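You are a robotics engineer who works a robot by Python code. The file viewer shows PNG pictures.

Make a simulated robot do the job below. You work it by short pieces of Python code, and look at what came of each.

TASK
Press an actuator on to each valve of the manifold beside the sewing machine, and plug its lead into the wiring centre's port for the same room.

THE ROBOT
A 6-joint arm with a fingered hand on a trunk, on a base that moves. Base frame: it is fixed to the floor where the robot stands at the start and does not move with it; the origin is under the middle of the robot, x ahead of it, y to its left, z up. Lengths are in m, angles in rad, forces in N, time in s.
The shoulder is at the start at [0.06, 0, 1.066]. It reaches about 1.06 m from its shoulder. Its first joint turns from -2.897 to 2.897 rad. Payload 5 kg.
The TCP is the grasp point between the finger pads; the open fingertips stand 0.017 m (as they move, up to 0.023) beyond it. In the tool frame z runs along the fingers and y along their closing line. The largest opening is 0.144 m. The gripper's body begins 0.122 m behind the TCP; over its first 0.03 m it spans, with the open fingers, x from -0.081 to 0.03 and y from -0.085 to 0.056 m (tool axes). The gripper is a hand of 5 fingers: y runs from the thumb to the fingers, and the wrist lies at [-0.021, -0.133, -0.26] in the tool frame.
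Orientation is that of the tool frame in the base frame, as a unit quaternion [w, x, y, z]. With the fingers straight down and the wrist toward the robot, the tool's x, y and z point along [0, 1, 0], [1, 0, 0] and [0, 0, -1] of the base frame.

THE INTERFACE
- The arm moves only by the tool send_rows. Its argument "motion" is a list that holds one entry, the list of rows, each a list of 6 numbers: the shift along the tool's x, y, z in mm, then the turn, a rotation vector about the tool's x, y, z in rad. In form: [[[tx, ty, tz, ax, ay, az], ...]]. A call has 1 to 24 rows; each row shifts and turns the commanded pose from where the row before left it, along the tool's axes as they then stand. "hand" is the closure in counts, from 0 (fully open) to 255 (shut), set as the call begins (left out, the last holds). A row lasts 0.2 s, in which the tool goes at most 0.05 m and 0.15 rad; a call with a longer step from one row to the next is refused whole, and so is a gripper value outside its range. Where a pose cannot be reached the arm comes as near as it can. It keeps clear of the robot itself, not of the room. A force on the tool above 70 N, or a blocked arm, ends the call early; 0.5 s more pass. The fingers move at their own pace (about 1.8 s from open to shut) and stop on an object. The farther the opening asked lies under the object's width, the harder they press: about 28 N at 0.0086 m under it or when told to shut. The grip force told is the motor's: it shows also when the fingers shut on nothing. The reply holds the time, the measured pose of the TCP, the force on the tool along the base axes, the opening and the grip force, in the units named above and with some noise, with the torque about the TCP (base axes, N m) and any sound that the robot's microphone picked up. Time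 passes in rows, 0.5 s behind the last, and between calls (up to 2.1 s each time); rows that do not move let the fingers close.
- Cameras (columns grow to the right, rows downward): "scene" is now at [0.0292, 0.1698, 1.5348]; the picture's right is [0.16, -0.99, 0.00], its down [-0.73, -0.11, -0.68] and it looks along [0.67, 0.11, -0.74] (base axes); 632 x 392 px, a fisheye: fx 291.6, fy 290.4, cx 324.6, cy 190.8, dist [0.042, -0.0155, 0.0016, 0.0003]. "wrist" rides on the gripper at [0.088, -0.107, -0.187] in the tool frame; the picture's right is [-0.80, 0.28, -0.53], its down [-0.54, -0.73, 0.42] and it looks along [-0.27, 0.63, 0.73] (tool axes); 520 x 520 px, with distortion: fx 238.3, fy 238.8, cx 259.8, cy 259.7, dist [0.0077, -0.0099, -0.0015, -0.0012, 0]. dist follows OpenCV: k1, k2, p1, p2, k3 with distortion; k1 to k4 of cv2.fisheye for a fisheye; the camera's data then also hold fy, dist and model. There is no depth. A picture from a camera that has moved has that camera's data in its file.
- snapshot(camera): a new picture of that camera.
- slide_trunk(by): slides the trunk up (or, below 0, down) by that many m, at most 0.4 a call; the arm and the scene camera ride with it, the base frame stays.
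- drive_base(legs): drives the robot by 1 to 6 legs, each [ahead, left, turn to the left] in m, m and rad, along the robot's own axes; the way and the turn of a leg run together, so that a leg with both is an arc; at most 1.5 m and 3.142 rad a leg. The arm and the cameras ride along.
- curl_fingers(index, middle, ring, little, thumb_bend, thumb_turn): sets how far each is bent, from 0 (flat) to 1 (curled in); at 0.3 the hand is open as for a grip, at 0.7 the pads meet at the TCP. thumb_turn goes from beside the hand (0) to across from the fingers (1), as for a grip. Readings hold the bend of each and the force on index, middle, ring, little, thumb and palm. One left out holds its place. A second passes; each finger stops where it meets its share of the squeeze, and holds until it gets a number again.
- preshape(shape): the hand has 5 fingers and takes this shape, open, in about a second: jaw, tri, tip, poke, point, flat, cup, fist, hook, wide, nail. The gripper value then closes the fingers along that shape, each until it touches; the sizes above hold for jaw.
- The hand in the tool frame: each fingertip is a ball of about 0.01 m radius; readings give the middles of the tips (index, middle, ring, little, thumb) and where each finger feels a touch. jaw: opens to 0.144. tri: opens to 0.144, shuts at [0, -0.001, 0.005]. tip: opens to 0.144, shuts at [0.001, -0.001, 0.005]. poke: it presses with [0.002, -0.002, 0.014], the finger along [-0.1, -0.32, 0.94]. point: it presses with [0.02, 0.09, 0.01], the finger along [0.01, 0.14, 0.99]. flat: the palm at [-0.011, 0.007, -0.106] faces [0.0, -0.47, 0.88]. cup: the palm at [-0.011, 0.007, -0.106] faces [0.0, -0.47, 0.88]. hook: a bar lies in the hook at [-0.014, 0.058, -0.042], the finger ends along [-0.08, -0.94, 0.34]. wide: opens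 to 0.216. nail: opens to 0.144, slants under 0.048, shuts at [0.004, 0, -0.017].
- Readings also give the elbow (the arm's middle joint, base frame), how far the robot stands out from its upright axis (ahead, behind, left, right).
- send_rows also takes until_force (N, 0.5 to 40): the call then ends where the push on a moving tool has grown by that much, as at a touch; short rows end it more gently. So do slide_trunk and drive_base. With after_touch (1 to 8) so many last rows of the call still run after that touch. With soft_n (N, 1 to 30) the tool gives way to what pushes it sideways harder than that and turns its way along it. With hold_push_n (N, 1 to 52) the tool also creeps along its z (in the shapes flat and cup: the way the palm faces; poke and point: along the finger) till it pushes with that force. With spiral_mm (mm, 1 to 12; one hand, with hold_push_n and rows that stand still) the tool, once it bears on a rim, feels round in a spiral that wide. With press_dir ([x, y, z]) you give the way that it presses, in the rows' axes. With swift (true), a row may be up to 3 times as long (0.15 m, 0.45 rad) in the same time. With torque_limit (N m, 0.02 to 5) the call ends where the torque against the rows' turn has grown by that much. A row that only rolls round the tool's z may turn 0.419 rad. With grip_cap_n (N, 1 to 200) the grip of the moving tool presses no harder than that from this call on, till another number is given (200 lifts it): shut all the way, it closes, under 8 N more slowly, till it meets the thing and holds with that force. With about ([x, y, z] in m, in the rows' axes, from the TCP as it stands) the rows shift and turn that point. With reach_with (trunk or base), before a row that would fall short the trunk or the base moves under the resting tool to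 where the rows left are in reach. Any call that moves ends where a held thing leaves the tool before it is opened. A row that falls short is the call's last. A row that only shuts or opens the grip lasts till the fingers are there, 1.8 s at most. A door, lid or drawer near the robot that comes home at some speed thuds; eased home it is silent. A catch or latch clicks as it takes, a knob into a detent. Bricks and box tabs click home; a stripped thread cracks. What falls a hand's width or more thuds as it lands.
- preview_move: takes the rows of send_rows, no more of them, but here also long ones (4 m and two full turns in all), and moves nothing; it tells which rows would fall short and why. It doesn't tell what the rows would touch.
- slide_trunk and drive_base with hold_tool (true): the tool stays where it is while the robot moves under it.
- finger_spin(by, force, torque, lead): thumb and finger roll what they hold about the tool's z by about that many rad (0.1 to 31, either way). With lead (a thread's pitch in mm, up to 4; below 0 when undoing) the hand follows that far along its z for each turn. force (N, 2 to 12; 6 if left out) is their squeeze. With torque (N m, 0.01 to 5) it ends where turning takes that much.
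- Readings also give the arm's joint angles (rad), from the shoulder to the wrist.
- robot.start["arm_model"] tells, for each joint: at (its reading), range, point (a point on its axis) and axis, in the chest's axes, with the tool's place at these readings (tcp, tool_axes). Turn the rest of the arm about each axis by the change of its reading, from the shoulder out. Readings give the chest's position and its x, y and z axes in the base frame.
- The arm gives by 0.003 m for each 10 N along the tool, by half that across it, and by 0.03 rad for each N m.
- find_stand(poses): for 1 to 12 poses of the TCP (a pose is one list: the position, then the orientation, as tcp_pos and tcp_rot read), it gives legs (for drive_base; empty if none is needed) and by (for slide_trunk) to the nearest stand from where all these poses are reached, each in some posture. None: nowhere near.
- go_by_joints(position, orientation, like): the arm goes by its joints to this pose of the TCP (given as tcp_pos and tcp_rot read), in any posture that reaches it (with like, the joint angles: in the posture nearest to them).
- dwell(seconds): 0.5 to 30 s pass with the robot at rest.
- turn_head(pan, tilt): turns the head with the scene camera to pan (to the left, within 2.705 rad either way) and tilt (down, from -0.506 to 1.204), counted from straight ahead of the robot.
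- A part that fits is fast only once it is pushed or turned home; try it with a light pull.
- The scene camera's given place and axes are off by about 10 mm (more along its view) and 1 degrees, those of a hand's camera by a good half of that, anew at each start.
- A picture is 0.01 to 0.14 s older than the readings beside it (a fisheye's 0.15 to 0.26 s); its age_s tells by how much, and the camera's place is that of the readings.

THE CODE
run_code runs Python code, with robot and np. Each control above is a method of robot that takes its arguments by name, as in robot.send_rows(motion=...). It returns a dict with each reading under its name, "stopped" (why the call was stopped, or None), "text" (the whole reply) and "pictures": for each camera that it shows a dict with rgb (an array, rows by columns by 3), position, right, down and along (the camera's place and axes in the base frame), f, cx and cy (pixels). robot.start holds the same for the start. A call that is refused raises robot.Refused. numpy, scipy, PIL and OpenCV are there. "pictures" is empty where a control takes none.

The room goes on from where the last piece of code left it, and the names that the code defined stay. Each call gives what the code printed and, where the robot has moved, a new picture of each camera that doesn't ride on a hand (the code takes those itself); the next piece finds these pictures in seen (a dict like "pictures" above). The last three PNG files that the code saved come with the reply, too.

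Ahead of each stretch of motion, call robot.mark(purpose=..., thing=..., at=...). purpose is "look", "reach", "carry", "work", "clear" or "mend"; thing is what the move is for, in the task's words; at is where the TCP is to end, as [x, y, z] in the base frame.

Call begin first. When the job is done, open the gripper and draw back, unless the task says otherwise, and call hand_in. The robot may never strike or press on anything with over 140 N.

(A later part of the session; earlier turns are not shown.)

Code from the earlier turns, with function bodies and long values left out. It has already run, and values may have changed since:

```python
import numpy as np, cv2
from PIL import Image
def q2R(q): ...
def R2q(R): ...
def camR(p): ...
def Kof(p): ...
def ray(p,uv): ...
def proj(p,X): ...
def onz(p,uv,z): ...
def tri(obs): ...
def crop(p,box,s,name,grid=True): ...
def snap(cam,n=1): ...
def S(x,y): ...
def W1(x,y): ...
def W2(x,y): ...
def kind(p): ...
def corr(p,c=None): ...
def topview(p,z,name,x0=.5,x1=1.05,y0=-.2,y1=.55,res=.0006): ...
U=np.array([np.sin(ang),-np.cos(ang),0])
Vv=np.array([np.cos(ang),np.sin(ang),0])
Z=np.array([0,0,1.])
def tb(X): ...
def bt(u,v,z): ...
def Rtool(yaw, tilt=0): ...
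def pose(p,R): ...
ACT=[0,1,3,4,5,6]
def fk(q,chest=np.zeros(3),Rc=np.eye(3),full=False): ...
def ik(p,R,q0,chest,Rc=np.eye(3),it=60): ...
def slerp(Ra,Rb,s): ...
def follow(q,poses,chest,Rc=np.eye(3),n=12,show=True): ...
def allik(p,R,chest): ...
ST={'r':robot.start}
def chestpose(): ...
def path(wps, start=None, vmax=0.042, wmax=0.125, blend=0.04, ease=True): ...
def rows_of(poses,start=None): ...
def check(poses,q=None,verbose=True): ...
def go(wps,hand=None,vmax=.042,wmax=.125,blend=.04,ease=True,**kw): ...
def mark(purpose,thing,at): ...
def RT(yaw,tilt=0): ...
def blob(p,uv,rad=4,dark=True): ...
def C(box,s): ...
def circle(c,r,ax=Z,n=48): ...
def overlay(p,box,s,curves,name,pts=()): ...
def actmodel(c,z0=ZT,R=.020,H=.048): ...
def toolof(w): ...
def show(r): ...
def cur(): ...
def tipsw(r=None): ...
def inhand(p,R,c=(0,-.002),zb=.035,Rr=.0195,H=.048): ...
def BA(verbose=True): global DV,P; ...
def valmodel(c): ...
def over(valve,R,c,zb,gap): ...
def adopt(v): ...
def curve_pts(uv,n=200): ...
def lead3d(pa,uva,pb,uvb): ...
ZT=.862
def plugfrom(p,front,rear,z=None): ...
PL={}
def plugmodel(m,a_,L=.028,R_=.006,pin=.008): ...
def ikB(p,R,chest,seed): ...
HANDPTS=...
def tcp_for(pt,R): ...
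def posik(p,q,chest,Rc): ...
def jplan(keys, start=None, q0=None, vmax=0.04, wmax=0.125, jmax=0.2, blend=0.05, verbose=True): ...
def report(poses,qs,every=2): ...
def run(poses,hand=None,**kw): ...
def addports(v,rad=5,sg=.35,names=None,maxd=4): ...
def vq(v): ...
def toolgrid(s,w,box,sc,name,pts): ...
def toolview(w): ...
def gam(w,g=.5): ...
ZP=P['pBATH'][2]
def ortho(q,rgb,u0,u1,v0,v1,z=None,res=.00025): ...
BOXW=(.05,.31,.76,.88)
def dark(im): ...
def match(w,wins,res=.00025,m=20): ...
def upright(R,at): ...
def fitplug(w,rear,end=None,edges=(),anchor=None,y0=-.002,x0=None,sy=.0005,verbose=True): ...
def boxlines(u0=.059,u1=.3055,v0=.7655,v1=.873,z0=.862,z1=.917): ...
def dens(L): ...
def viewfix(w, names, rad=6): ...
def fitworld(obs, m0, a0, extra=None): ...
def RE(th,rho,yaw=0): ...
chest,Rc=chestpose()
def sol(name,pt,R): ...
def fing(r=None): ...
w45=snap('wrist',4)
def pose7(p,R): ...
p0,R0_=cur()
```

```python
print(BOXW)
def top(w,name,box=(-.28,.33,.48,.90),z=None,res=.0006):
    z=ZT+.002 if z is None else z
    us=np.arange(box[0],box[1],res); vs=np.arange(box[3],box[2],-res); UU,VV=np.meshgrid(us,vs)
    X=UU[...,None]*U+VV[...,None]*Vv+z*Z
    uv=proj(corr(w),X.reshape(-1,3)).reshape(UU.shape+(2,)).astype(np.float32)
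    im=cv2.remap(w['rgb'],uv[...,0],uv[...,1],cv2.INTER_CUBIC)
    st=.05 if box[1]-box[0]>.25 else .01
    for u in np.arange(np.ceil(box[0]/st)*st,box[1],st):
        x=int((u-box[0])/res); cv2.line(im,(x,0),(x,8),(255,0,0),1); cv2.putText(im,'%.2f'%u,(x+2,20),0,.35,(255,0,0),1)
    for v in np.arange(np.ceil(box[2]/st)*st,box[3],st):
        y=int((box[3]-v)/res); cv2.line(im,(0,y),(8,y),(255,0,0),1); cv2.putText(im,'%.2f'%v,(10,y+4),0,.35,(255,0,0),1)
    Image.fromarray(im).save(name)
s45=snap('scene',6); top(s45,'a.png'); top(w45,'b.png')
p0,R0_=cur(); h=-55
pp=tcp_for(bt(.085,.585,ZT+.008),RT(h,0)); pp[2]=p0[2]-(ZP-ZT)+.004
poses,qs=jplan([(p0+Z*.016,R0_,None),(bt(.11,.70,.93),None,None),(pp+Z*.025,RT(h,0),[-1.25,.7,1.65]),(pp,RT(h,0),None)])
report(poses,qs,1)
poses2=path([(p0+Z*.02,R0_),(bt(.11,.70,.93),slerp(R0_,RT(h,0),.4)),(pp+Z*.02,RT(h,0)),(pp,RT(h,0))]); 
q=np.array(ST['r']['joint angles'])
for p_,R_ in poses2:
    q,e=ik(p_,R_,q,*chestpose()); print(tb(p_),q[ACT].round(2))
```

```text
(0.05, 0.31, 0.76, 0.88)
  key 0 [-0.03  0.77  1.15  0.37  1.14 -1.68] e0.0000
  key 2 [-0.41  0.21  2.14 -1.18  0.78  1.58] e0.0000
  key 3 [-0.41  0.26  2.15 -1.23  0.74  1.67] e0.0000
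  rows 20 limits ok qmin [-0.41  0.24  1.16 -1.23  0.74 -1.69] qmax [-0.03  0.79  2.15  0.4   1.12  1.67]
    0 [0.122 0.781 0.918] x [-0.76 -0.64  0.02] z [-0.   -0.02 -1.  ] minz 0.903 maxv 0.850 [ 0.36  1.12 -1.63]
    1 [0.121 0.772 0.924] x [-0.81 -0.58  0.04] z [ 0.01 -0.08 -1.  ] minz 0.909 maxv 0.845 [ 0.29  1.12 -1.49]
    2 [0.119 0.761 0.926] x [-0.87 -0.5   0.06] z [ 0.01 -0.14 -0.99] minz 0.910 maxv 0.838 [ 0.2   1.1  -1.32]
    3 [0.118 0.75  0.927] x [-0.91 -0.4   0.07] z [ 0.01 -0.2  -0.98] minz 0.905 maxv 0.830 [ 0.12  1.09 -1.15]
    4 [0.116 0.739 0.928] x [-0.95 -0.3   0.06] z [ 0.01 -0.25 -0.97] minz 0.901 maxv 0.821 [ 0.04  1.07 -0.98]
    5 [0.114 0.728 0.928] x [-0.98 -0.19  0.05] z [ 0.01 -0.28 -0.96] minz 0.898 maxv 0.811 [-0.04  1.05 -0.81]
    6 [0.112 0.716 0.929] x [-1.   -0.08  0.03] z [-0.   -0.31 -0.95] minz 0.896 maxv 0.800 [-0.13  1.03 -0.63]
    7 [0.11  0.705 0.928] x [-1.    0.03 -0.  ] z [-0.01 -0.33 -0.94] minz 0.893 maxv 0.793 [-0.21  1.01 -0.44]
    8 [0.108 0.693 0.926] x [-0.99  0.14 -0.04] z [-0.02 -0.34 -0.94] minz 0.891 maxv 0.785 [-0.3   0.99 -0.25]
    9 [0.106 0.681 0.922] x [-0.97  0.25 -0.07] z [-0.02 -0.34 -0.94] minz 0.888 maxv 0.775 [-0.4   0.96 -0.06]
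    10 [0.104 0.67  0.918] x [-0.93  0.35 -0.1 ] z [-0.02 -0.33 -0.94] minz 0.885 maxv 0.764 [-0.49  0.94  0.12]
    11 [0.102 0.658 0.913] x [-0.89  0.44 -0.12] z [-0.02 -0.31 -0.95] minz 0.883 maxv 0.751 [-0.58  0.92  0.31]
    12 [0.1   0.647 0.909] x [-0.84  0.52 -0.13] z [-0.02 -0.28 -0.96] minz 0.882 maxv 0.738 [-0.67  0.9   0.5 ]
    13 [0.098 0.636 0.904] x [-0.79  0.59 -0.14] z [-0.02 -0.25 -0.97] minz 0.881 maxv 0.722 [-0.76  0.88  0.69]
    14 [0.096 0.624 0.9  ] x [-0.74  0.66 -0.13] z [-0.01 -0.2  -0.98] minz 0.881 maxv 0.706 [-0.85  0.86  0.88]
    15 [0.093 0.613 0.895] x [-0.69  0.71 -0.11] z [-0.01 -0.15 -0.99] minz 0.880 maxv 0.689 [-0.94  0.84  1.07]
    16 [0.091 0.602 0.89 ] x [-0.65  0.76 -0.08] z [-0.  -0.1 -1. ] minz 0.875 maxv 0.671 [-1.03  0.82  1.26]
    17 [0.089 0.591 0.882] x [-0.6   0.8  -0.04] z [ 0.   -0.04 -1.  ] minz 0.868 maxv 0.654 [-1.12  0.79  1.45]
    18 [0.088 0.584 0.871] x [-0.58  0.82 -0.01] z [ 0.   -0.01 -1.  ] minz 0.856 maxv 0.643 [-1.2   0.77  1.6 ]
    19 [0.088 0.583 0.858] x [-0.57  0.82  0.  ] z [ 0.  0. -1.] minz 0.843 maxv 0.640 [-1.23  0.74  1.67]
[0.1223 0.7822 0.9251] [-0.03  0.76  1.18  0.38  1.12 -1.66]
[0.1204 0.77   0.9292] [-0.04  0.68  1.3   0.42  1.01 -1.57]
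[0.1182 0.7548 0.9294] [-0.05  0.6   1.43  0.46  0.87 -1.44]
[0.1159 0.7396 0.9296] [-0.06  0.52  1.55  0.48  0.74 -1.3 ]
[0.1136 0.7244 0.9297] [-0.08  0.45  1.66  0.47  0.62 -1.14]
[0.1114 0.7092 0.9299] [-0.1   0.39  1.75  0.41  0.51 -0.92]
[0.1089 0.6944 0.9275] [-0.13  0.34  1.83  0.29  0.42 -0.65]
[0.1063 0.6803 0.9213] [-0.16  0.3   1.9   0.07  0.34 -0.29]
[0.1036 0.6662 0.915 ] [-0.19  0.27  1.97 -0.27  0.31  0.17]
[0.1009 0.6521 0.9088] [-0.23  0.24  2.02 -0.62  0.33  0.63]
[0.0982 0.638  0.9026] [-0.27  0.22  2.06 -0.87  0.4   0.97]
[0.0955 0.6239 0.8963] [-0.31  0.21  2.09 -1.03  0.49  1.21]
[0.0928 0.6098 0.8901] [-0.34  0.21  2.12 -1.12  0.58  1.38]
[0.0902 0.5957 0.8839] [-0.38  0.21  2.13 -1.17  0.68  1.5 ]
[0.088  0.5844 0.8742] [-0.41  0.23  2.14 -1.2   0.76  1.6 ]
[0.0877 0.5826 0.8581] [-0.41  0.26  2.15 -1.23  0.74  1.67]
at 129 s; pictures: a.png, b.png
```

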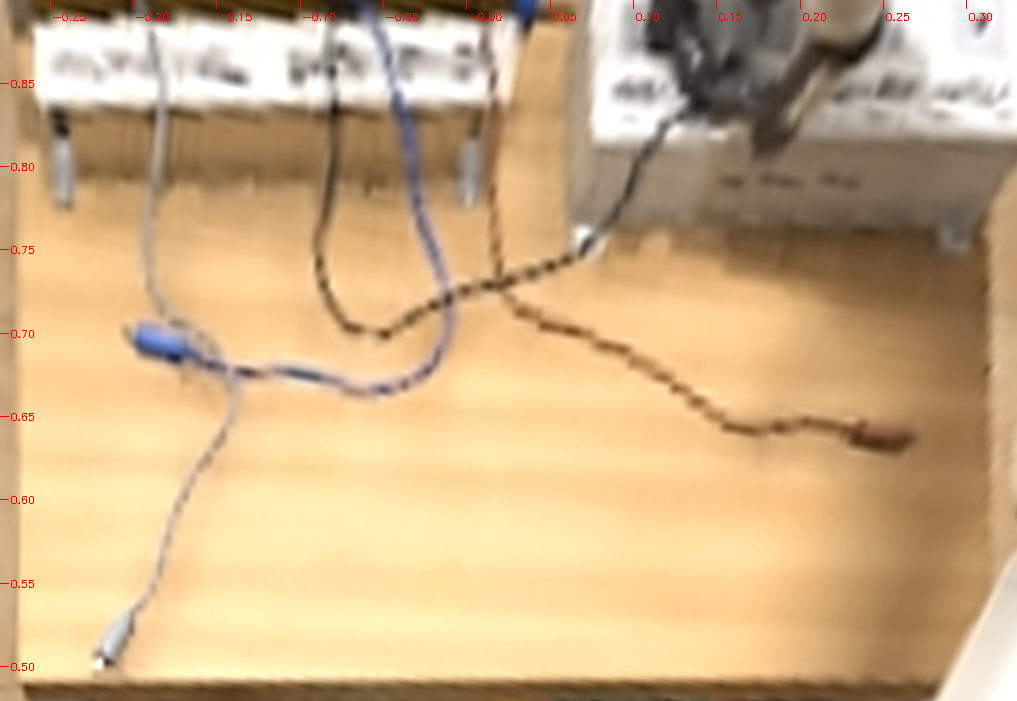

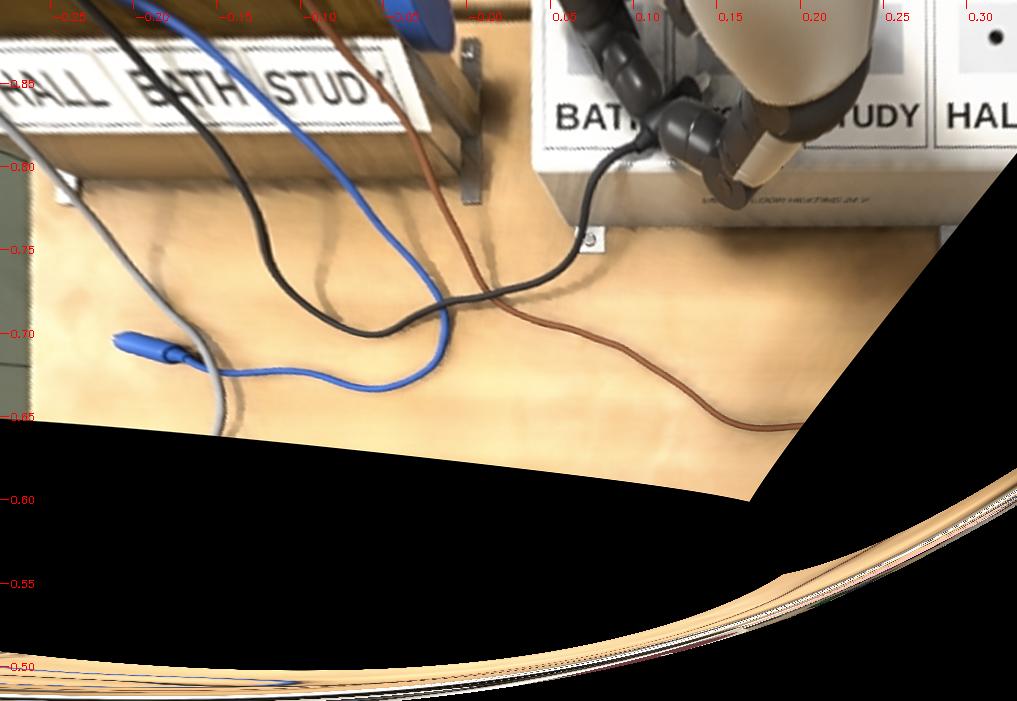

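```python
p0,R0_=cur(); h=-55
pp=tcp_for(bt(.085,.585,ZT+.008),RT(h,0)); pp[2]=p0[2]-(ZP-ZT)+.006
mark('mend','plug of the black lead',pp)
r=show(robot.send_rows(motion=[[[0,0,-7,0,0,0],[0,0,-8,0,0,0]]])); fing()
w46=snap('wrist',3); crop(w46,(225,255,325,355),10,'a.png')
f=np.array(r['fingertips']); ok=np.linalg.norm(f[0]-f[4])>.0255 and r['finger forces'][0]>10
print(ok)
```

```text
t 130.2 stopped: None | tb [0.1195 0.7856 0.9232] F [0.5, 0.1, 0.4] T [0.0, 0.0, -0.01] w 0.0041 gf 20.2 [16.2, 0.0, 0.0, 0.1, 16.6, 0.0] q [-0.04  0.78  0.    1.15  0.38  1.14 -1.67]
   > touch: [[0.0029, 0.0035, -0.0131], -, -, -, [0.0026, -0.007, -0.0123]]
   idx [ 0.0056  0.011  -0.0159] thb [ 0.0032 -0.0145 -0.0186] dist 0.0258 touch [0.0029, 0.0035, -0.0131] [0.0026, -0.007, -0.0123] bend [0.74, 1.0, 1.0, 1.0, 0.53, 1.0] meanF None
True
at 130 s; pictures: scene, a.png
```

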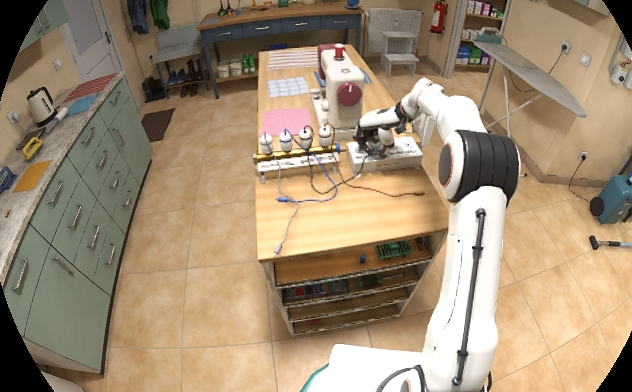

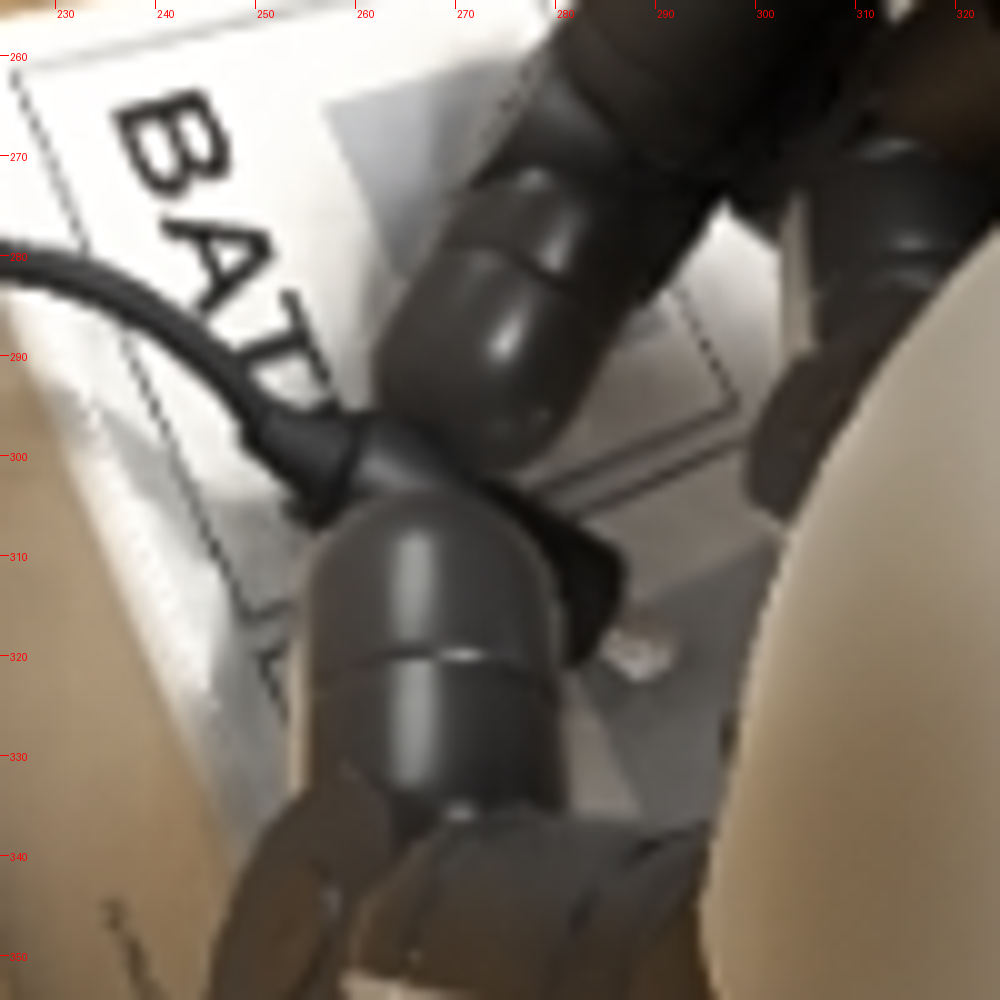

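```python
poses,qs=jplan([(bt(.112,.71,.932),None,None),(pp+Z*.025,RT(h,0),[-1.25,.7,1.65]),(pp,RT(h,0),None)])
r=run(poses,hand=255,grip_cap_n=8); fing()
w47=snap('wrist',3); crop(w47,(225,255,325,355),10,'a.png'); crop(w47,(0,0,520,520),2,'b.png')
```

```text
key 1 [-0.41  0.2   2.14 -1.17  0.79  1.57] e0.0000
  key 2 [-0.41  0.25  2.15 -1.23  0.75  1.66] e0.0000
  rows 19 limits ok qmin [-0.41  0.23  1.15 -1.23  0.75 -1.68] qmax [-0.03  0.78  2.15  0.38  1.14  1.66]
t 134.6 stopped: None | tb [0.0898 0.5813 0.8585] F [0.8, 0.0, 0.8] T [0.02, 0.01, -0.03] w 0.0041 gf 7.9 [7.1, 0.0, 0.0, 0.1, 7.0, 0.0] q [-0.41  0.26  0.    2.15 -1.24  0.74  1.67]
   > touch: [[0.0045, 0.0043, -0.0137], -, -, -, [0.0037, -0.0069, -0.0128]]
   err mm [-0.5 -2.5 -1.6] rad [-0.001  0.001  0.001]
   idx [ 0.0056  0.011  -0.0159] thb [ 0.0032 -0.0145 -0.0186] dist 0.0258 touch [0.0045, 0.0043, -0.0137] [0.0037, -0.0069, -0.0128] bend [0.74, 1.0, 1.0, 1.0, 0.53, 1.0] meanF None
at 135 s; pictures: scene, a.png, b.png
```

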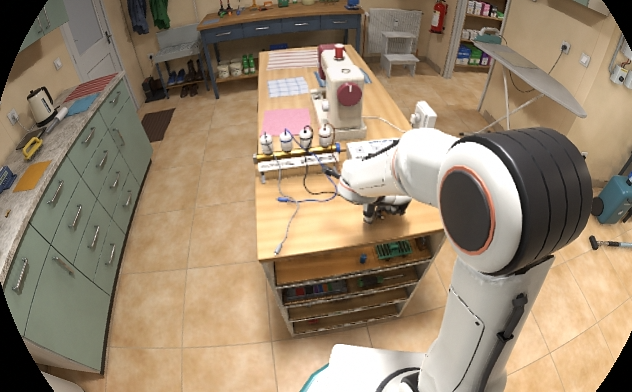

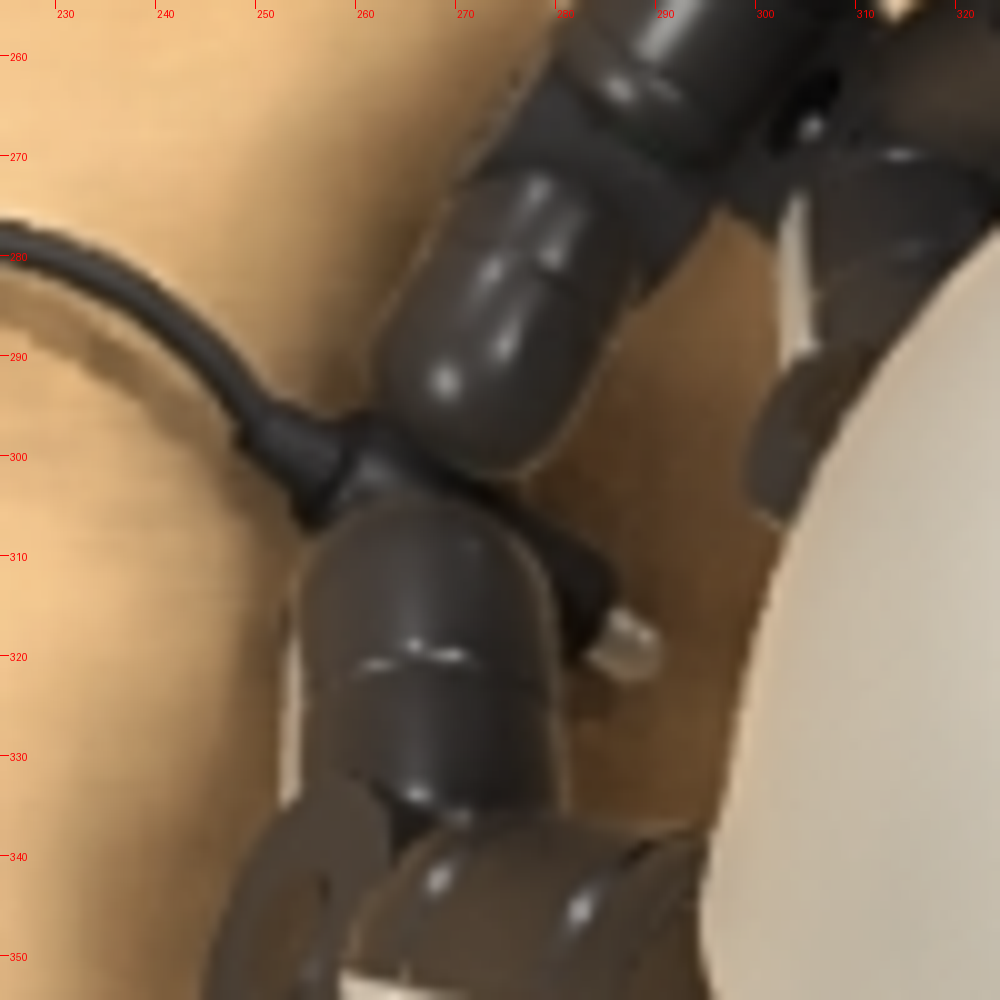

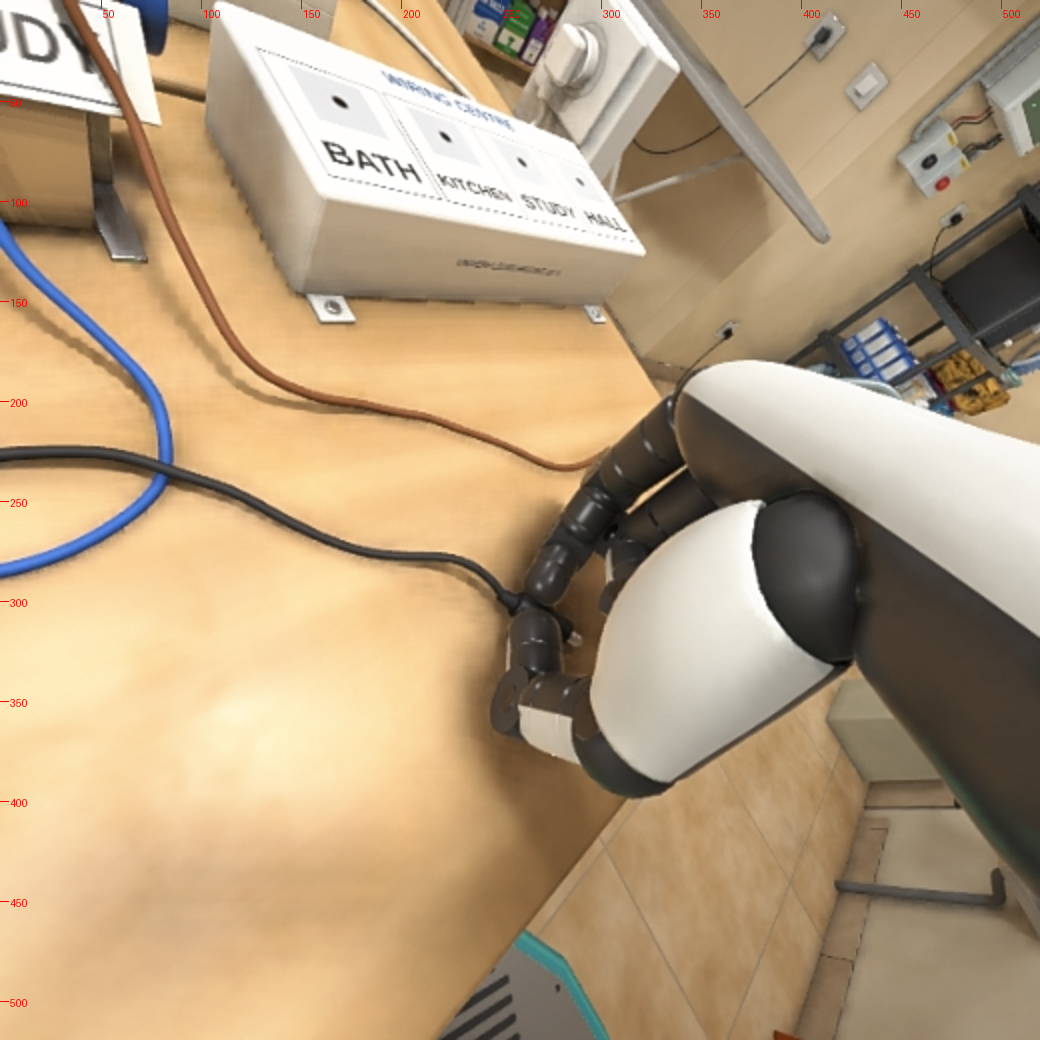

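```python
r=show(robot.send_rows(motion=[[[0]*6]*3],hand=255,grip_cap_n=18)); fing(); wa=ST['w']
r=show(robot.send_rows(motion=[[[0]*6]*4])); fing()
w48=snap('wrist',3); crop(wa,(235,275,305,345),14,'a.png'); crop(w48,(235,275,305,345),14,'b.png')
```

```text
t 135.3 stopped: None | tb [0.0899 0.5812 0.8584] F [-0.7, -0.2, -0.2] T [0.04, -0.02, 0.02] w 0.0032 gf 18.2 [15.1, 0.1, 0.0, 0.0, 16.1, 0.0] q [-0.41  0.26  0.    2.14 -1.23  0.74  1.67]
   > mean force: [-0.15, 0.18, 0.08]
   > touch: [[0.0045, 0.0038, -0.0124], -, -, -, [0.0028, -0.0067, -0.0122]]
   idx [ 0.0057  0.0113 -0.0149] thb [ 0.0035 -0.0135 -0.018 ] dist 0.0251 touch [0.0045, 0.0038, -0.0124] [0.0028, -0.0067, -0.0122] bend [0.74, 1.0, 1.0, 1.0, 0.54, 1.0] meanF [-0.15, 0.18, 0.08]
t 136.2 stopped: None | tb [0.0899 0.5812 0.8584] F [-0.5, -0.3, 0.4] T [0.04, 0.01, 0.0] w 0.0031 gf 17.9 [15.6, 0.0, 0.0, 0.0, 16.3, 0.0] q [-0.41  0.26  0.    2.14 -1.23  0.74  1.67]
   > mean force: [0.18, -0.57, -0.09]
   > touch: [[0.0041, 0.0051, -0.0113], -, -, -, [0.0041, -0.0068, -0.0118]]
   idx [ 0.0057  0.0113 -0.0149] thb [ 0.0035 -0.0135 -0.018 ] dist 0.0251 touch [0.0041, 0.0051, -0.0113] [0.0041, -0.0068, -0.0118] bend [0.74, 1.0, 1.0, 1.0, 0.54, 1.0] meanF [0.18, -0.57, -0.09]
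at 136 s; pictures: scene, a.png, b.png
```

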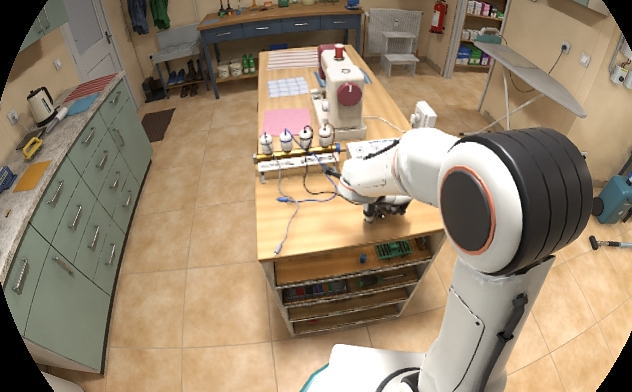

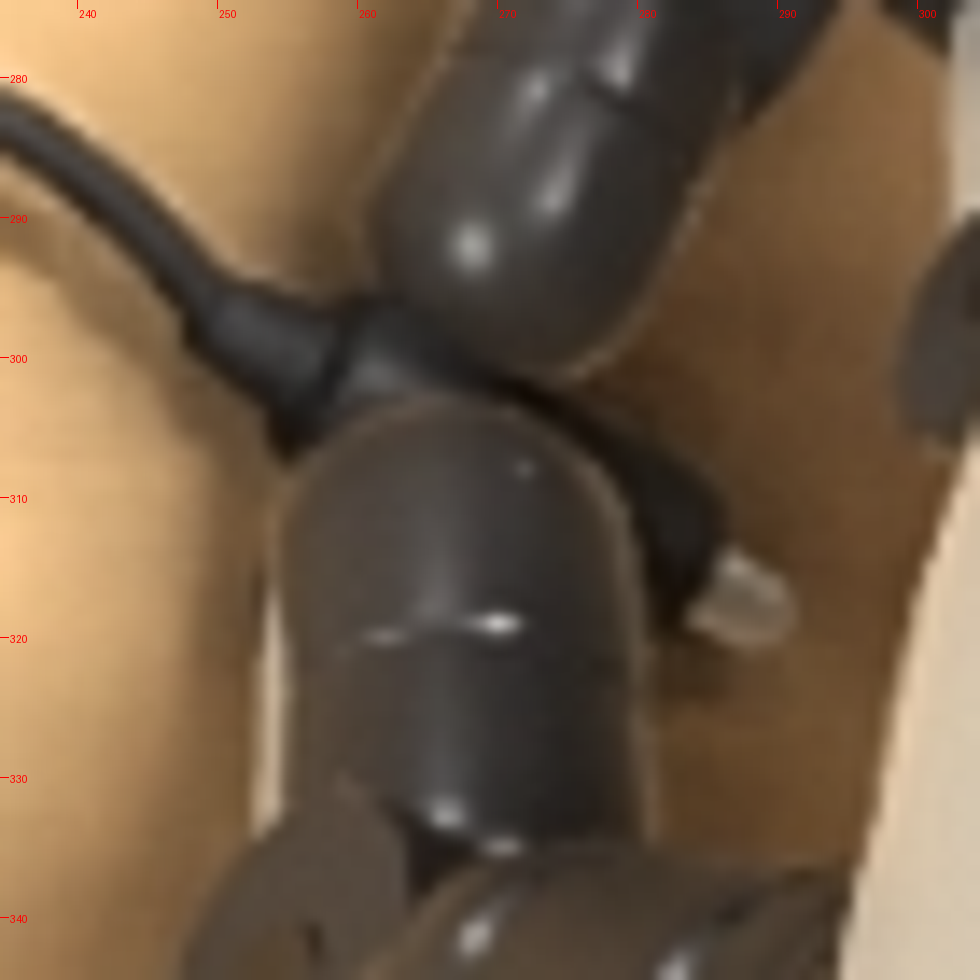

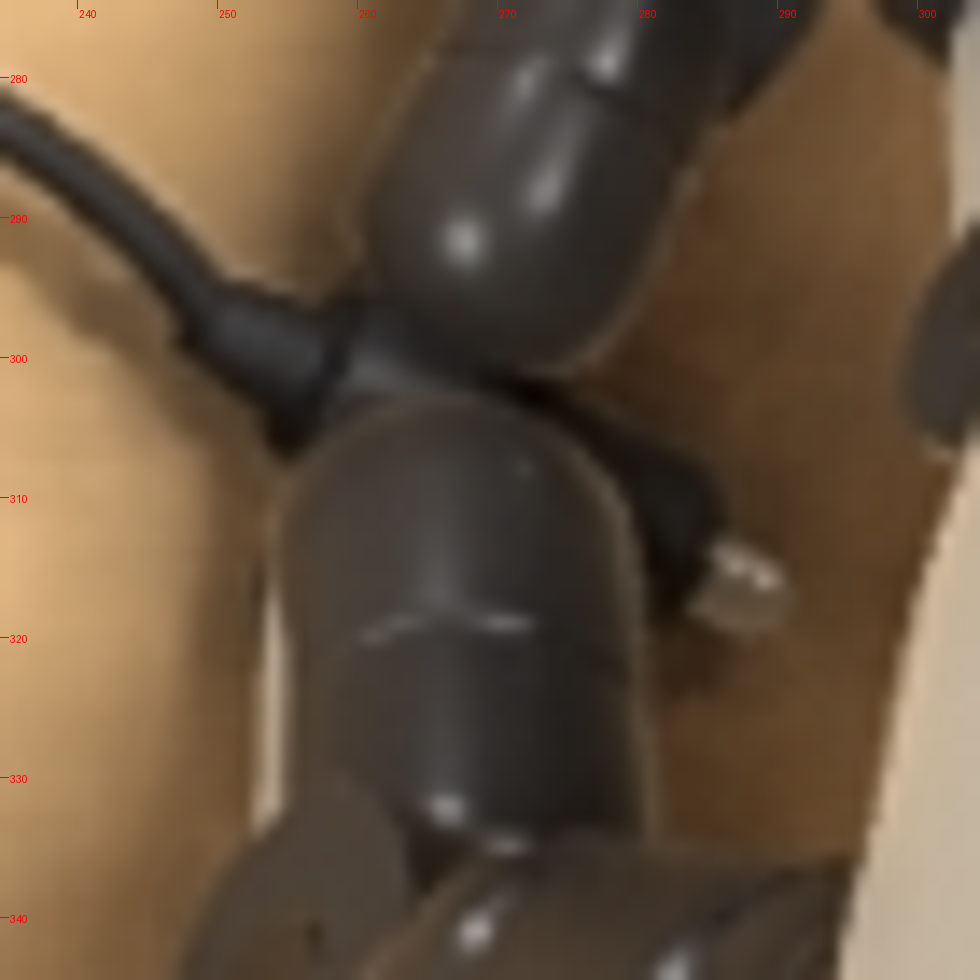

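```python
chest,Rc=chestpose(); p0,R0_=cur(); q0=np.array(ST['r']['joint angles'])
def jline(qa_,qb_,n=14):
    pa=fk(qa_,chest,Rc)[0];pb=fk(qb_,chest,Rc)[0]
    for s in np.linspace(0,1,n):
        q=qa_+(qb_-qa_)*s; p_,R_,pts,_=fk(q,chest,Rc,True); H=tb(HANDPTS@R_.T+p_)
        print('  %.2f'%s,tb(p_).round(3),'dev %.3f'%np.linalg.norm(p_-(pa+(pb-pa)*s)),'minz %.3f maxv %.3f'%(H[:,2].min(),H[:,1].max()),'z',tb(R_[:,2]).round(2),'j6',tb(pts[5]).round(2),'j7',tb(pts[6]).round(2))
def ikq(p,R,wr,arm=None):
    s=np.array(ST['r']['joint angles']); s[4:]=wr
    if arm is not None: s[[0,1,3]]=arm
    s=posik(p,s,*chestpose()); q,e=ik(p,R,s,*chestpose(),it=200)
    if e>1e-3: print('IK ERR',e)
    return q
pA=p0+Z*.07; qA=ikq(pA,R0_,q0[4:])
Rp=RT(125,15); pB=tcp_for(bt(.085,.585,ZT+.008),Rp)+Z*.07; qB=ikq(pB,Rp,[-2.1,-2.2,1.55],[-.15,.9,1.05])
print(qA.round(2),qB.round(2)); jline(qA,qB)
print(robot.start['text'][-1500:])
```

```text
[-0.41  0.13  0.    2.11 -1.09  0.86  1.4 ] [-0.16  0.83  0.    1.09 -1.98 -2.34  1.72]
  0.00 [0.09  0.581 0.929] dev 0.000 minz 0.914 maxv 0.639 z [ 0. -0. -1.] j6 [-0.01  0.49  1.19] j7 [0.03 0.51 1.13]
  0.08 [0.074 0.658 0.949] dev 0.081 minz 0.934 maxv 0.725 z [ 0.    0.13 -0.99] j6 [-0.    0.51  1.19] j7 [0.03 0.55 1.14]
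  0.15 [0.047 0.721 0.971] dev 0.152 minz 0.948 maxv 0.800 z [-0.02  0.24 -0.97] j6 [0.01 0.54 1.19] j7 [0.03 0.58 1.15]
  0.23 [0.012 0.768 0.992] dev 0.211 minz 0.961 maxv 0.853 z [-0.06  0.32 -0.95] j6 [0.02 0.56 1.2 ] j7 [0.02 0.61 1.16]
  0.31 [-0.026  0.798  1.007] dev 0.257 minz 0.970 maxv 0.883 z [-0.12  0.36 -0.92] j6 [0.03 0.58 1.2 ] j7 [0.02 0.64 1.16]
  0.38 [-0.063  0.81   1.016] dev 0.288 minz 0.975 maxv 0.891 z [-0.19  0.37 -0.91] j6 [0.04 0.6  1.2 ] j7 [0.02 0.66 1.16]
  0.46 [-0.094  0.806  1.017] dev 0.302 minz 0.975 maxv 0.878 z [-0.24  0.35 -0.91] j6 [0.05 0.62 1.2 ] j7 [0.02 0.67 1.16]
  0.54 [-0.114  0.788  1.01 ] dev 0.300 minz 0.969 maxv 0.847 z [-0.28  0.3  -0.91] j6 [0.06 0.64 1.19] j7 [0.02 0.68 1.16]
  0.62 [-0.121  0.76   0.996] dev 0.282 minz 0.959 maxv 0.822 z [-0.29  0.22 -0.93] j6 [0.07 0.66 1.19] j7 [0.02 0.69 1.15]
  0.69 [-0.112  0.724  0.978] dev 0.249 minz 0.947 maxv 0.791 z [-0.27  0.13 -0.96] j6 [0.09 0.68 1.19] j7 [0.03 0.69 1.15]
  0.77 [-0.086  0.685  0.958] dev 0.202 minz 0.934 maxv 0.763 z [-0.21  0.03 -0.98] j6 [0.1  0.69 1.18] j7 [0.05 0.7  1.14]
  0.85 [-0.043  0.646  0.94 ] dev 0.144 minz 0.923 maxv 0.733 z [-0.12 -0.06 -0.99] j6 [0.11 0.71 1.18] j7 [0.07 0.7  1.13]
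  0.92 [0.015 0.612 0.927] dev 0.075 minz 0.912 maxv 0.720 z [ 0.   -0.15 -0.99] j6 [0.13 0.72 1.17] j7 [0.09 0.7  1.12]
  1.00 [0.085 0.584 0.923] dev 0.000 minz 0.909 maxv 0.732 z [ 0.15 -0.21 -0.97] j6 [0.14 0.73 1.17] j7 [0.12 0.7  1.12]
t: 0.0
tcp_pos: [0.5146, -0.1561, 1.1918]
tcp_rot: [0.0, 0.707, 0.707, 0.0]
wrist_force: [-0.2, 0.4, 0.6]
torque: [0.0, -0.04, 0.0]
width: 0.1438
finger_force: 0.1
shape: jaw
bend: [0.3, 0.3, 0.3, 0.3, 0.3, 0.97]
finger forces: [0.1, 0.0, 0.1, 0.0, 0.0, 0.0]
fingertips: [[0.0084, 0.0817, 0.0049], [-0.0158, 0.0813, 0.0053], [-0.0393, 0.0827, -0.0001], [-0.061, 0.0798, -0.026], [0.0003, -0.0829, 0.004]]
joint angles: [0.503, -0.232, 0.0, 1.819, 0.03, 1.175, -0.929]
elbow: [0.0244, 0.0225, 1.419]
trunk travel left (down, up): [-0.475, 0.115]
robot x, y, heading: [0.0029, 0.0012, -0.002]
stands out: [0.623, 0.319, 0.319, 0.319]
chest position: [-0.0003, 0.0007, 1.0648]
chest axes: [[1.0, 0.0, -0.0004], [0.0, 1.0, -0.0001], [0.0004, 0.0001, 1.0]]
head pan, tilt: [0.155, 0.826]
at 136 s; pictures: none, as the robot has not moved
```

```python
def qat(p,wr):
    s=np.array(ST['r']['joint angles']); s[4:]=wr; return posik(p,s,*chestpose())
pA=bt(.088,.585,.925); qA=qat(pA,[-1.25,.6,1.6])
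pM=bt(.07,.60,.945); qM=qat(pM,[-1.5,-.45,1.6]); print(qA.round(2),qM.round(2)); jline(qA,qM,8)
RM=fk(qM,chest,Rc)[1]
Rp=RT(125,15); pB=tcp_for(bt(.085,.585,ZT+.008),Rp)+Z*.04
poses,qs=jplan([(pB,Rp,[-2.05,-2.25,1.6])],start=(pM,RM),q0=qM); report(poses,qs,2)
```

```text
[-0.37  0.05  0.    2.25 -1.25  0.6   1.6 ] [-0.02  0.04  0.    2.28 -1.5  -0.45  1.6 ]
  0.00 [0.088 0.585 0.925] dev 0.000 minz 0.910 maxv 0.648 z [-0.01  0.12 -0.99] j6 [0.01 0.45 1.17] j7 [0.04 0.48 1.12]
  0.14 [0.09  0.6   0.929] dev 0.014 minz 0.914 maxv 0.670 z [-0.02  0.15 -0.99] j6 [0.03 0.45 1.17] j7 [0.05 0.49 1.12]
  0.29 [0.09  0.612 0.933] dev 0.024 minz 0.917 maxv 0.688 z [-0.04  0.18 -0.98] j6 [0.05 0.44 1.17] j7 [0.07 0.49 1.12]
  0.43 [0.088 0.619 0.937] dev 0.029 minz 0.918 maxv 0.700 z [-0.06  0.2  -0.98] j6 [0.07 0.44 1.17] j7 [0.08 0.49 1.12]
  0.57 [0.085 0.621 0.94 ] dev 0.029 minz 0.920 maxv 0.706 z [-0.09  0.21 -0.97] j6 [0.08 0.44 1.17] j7 [0.09 0.49 1.12]
  0.71 [0.081 0.619 0.942] dev 0.024 minz 0.921 maxv 0.706 z [-0.12  0.21 -0.97] j6 [0.1  0.43 1.17] j7 [0.11 0.48 1.12]
  0.86 [0.076 0.612 0.944] dev 0.014 minz 0.921 maxv 0.700 z [-0.14  0.21 -0.97] j6 [0.12 0.43 1.17] j7 [0.12 0.48 1.12]
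  1.00 [0.07  0.6   0.945] dev 0.000 minz 0.921 maxv 0.689 z [-0.17  0.2  -0.96] j6 [0.14 0.42 1.16] j7 [0.13 0.47 1.12]
  key 0 [-0.16  0.86  1.12 -2.05 -2.25  1.65] e0.0001
  rows 20 limits ok qmin [-0.16  0.04  1.12 -2.05 -2.25  1.6 ] qmax [ 0.13  0.86  2.28 -1.5  -0.45  1.65]
    0 [0.07  0.6   0.943] x [-0.98 -0.1   0.17] z [-0.19  0.19 -0.96] minz 0.920 maxv 0.688 [-1.52 -0.51  1.6 ]
    2 [0.072 0.597 0.936] x [-0.94 -0.31  0.17] z [-0.23  0.15 -0.96] minz 0.912 maxv 0.683 [-1.59 -0.76  1.61]
    4 [0.074 0.595 0.929] x [-0.84 -0.52  0.18] z [-0.26  0.09 -0.96] minz 0.905 maxv 0.672 [-1.67 -1.    1.61]
    6 [0.076 0.593 0.923] x [-0.69 -0.7   0.17] z [-0.27  0.03 -0.96] minz 0.899 maxv 0.662 [-1.73 -1.22  1.62]
    8 [0.078 0.591 0.917] x [-0.51 -0.85  0.16] z [-0.25 -0.03 -0.97] minz 0.895 maxv 0.668 [-1.79 -1.41  1.62]
    10 [0.079 0.59  0.912] x [-0.3  -0.94  0.14] z [-0.2  -0.08 -0.98] minz 0.892 maxv 0.675 [-1.85 -1.59  1.63]
    12 [0.081 0.588 0.907] x [-0.08 -0.99  0.14] z [-0.14 -0.13 -0.98] minz 0.891 maxv 0.682 [-1.9  -1.76  1.63]
    14 [0.082 0.587 0.902] x [ 0.14 -0.98  0.16] z [-0.06 -0.16 -0.98] minz 0.888 maxv 0.683 [-1.95 -1.93  1.64]
    16 [0.084 0.585 0.898] x [ 0.35 -0.92  0.19] z [ 0.04 -0.19 -0.98] minz 0.883 maxv 0.702 [-2.   -2.08  1.64]
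    18 [0.085 0.584 0.894] x [ 0.52 -0.82  0.24] z [ 0.13 -0.21 -0.97] minz 0.879 maxv 0.727 [-2.04 -2.22  1.65]
    19 [0.085 0.584 0.893] x [ 0.55 -0.79  0.26] z [ 0.15 -0.21 -0.97] minz 0.879 maxv 0.732 [-2.05 -2.25  1.65]
at 136 s; pictures: none, as the robot has not moved
```

```python
p0,R0_=cur(); mark('mend','plug of the black lead',p0-Z*.002)
r=show(robot.send_rows(motion=[[[0,0,2.2,0,0,0]]],grip_cap_n=6)); fing()
r=show(robot.send_rows(motion=[[[0]*6]*2],hand=205)); w49=snap('wrist',3)
RA=fk(qA,chest,Rc)[1]
mark('mend','plug of the black lead',pM)
p0,R0_=cur()
r=go([(p0+Z*.022,R0_),(pA,RA)],blend=.02)
r=show(robot.go_by_joints(position=[float(x) for x in pM],orientation=[float(x) for x in R2q(RM)],like=[float(x) for x in qM]))
w50=snap('wrist',4); crop(w49,(200,240,330,370),7,'a.png'); crop(w50,(0,0,520,520),2,'b.png')
```

```text
t 137.0 stopped: None | tb [0.0893 0.5812 0.8587] F [-0.5, 1.0, 0.0] T [0.01, 0.0, 0.0] w 0.0038 gf 7.3 [8.6, 0.0, 0.0, 0.0, 8.7, 0.0] q [-0.41  0.26  0.    2.15 -1.25  0.74  1.69]
   > touch: [[0.0035, 0.0041, -0.0127], -, -, -, [0.003, -0.0068, -0.0123]]
   idx [ 0.0049  0.0111 -0.016 ] thb [ 0.0042 -0.0155 -0.0181] dist 0.0267 touch [0.0035, 0.0041, -0.0127] [0.003, -0.0068, -0.0123] bend [0.74, 1.0, 1.0, 1.0, 0.54, 1.0] meanF None
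t 138.9 stopped: None | tb [0.0896 0.5813 0.8581] F [0.8, 0.5, -0.9] T [0.0, 0.0, 0.0] w 0.0284 gf 0.1 [0.1, 0.0, 0.1, 0.1, 0.0, 0.0] q [-0.41  0.26  0.    2.15 -1.25  0.74  1.7 ]
   > mean force: [-0.09, -0.19, -0.16]
t 140.3 stopped: None | tb [0.0887 0.5848 0.9254] F [0.1, 0.1, 0.5] T [0.01, -0.01, 0.0] w 0.0284 gf 0.0 [0.0, 0.0, 0.0, 0.1, 0.0, 0.0] q [-0.37  0.06  0.    2.25 -1.25  0.6   1.61]
   err mm [ 0.  -0.8  0.4] rad [-0.001 -0.     0.002]
t 143.1 stopped: None | tb [0.0704 0.5972 0.9453] F [0.3, 0.2, 0.0] T [0.0, 0.01, -0.01] w 0.0284 gf 0.1 [0.1, 0.0, 0.0, 0.0, 0.0, 0.1] q [-0.03  0.04  0.    2.28 -1.49 -0.45  1.59]
at 143 s; pictures: scene, a.png, b.png
```

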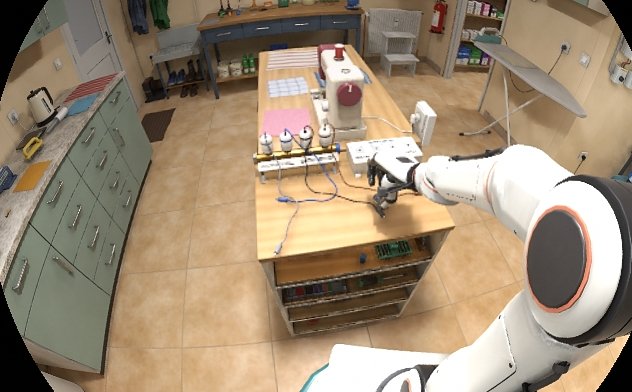

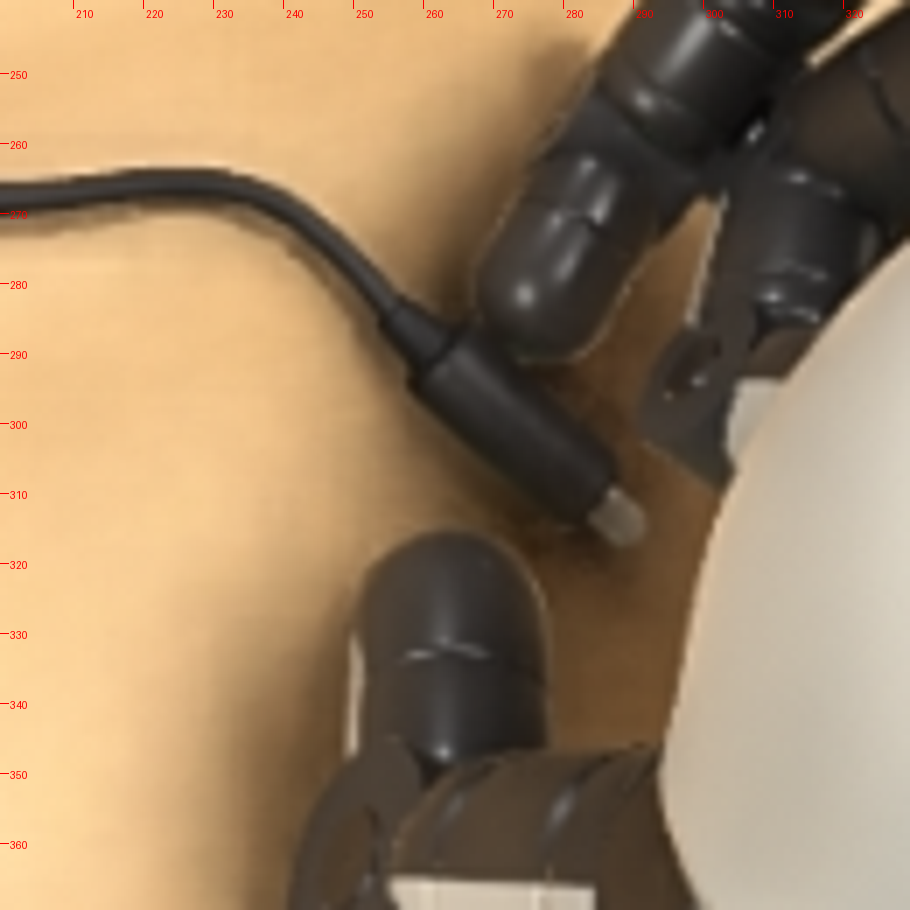

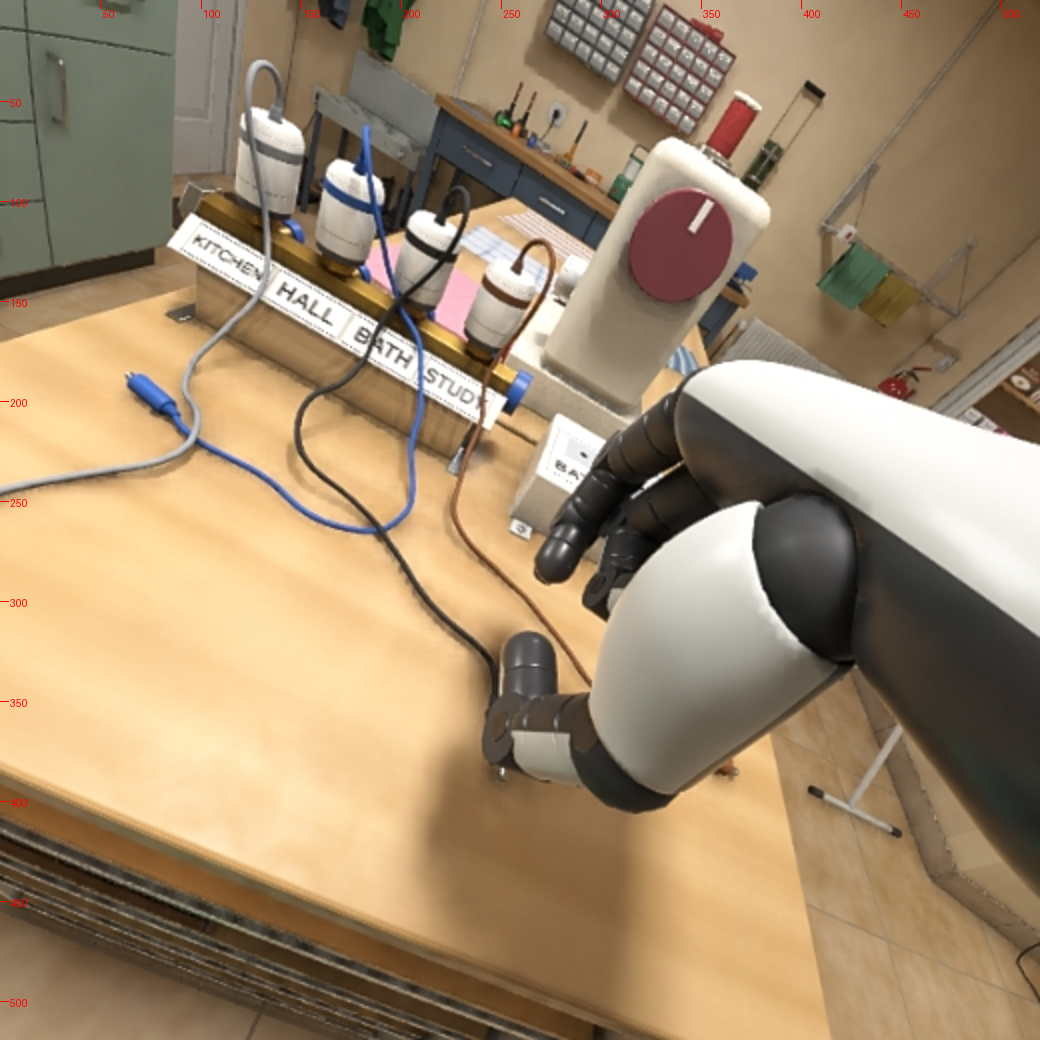

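```python
c=C((200,240,330,370),7)
m,a_=fitworld([(w49,'rear',c(438,362)),(w49,'end',c(393,313)),(w49,'tip',c(630,530))],bt(.085,.585,ZT+.006),bt(.5,-.8,0),extra=lambda m,a:[(m[2]-ZT-.006)/.0003,a[2]/.01])
overlay(w49,(230,260,320,350),10,plugmodel(m,a_),'a.png'); overlay(w50,(220,330,290,400),12,plugmodel(m,a_),'b.png')
PL['black']=(m,a_)
```

```text
mid [0.0981 0.5842 0.8679] dir [ 0.4178 -0.9085 -0.0044] heading -65.3 pitch -0.3 tip [0.1073 0.5642 0.8678] [-0.1 -1.3 -0.9  0.5  1.1  0.7 -0.2 -0.4]
at 143 s; pictures: a.png, b.png
```

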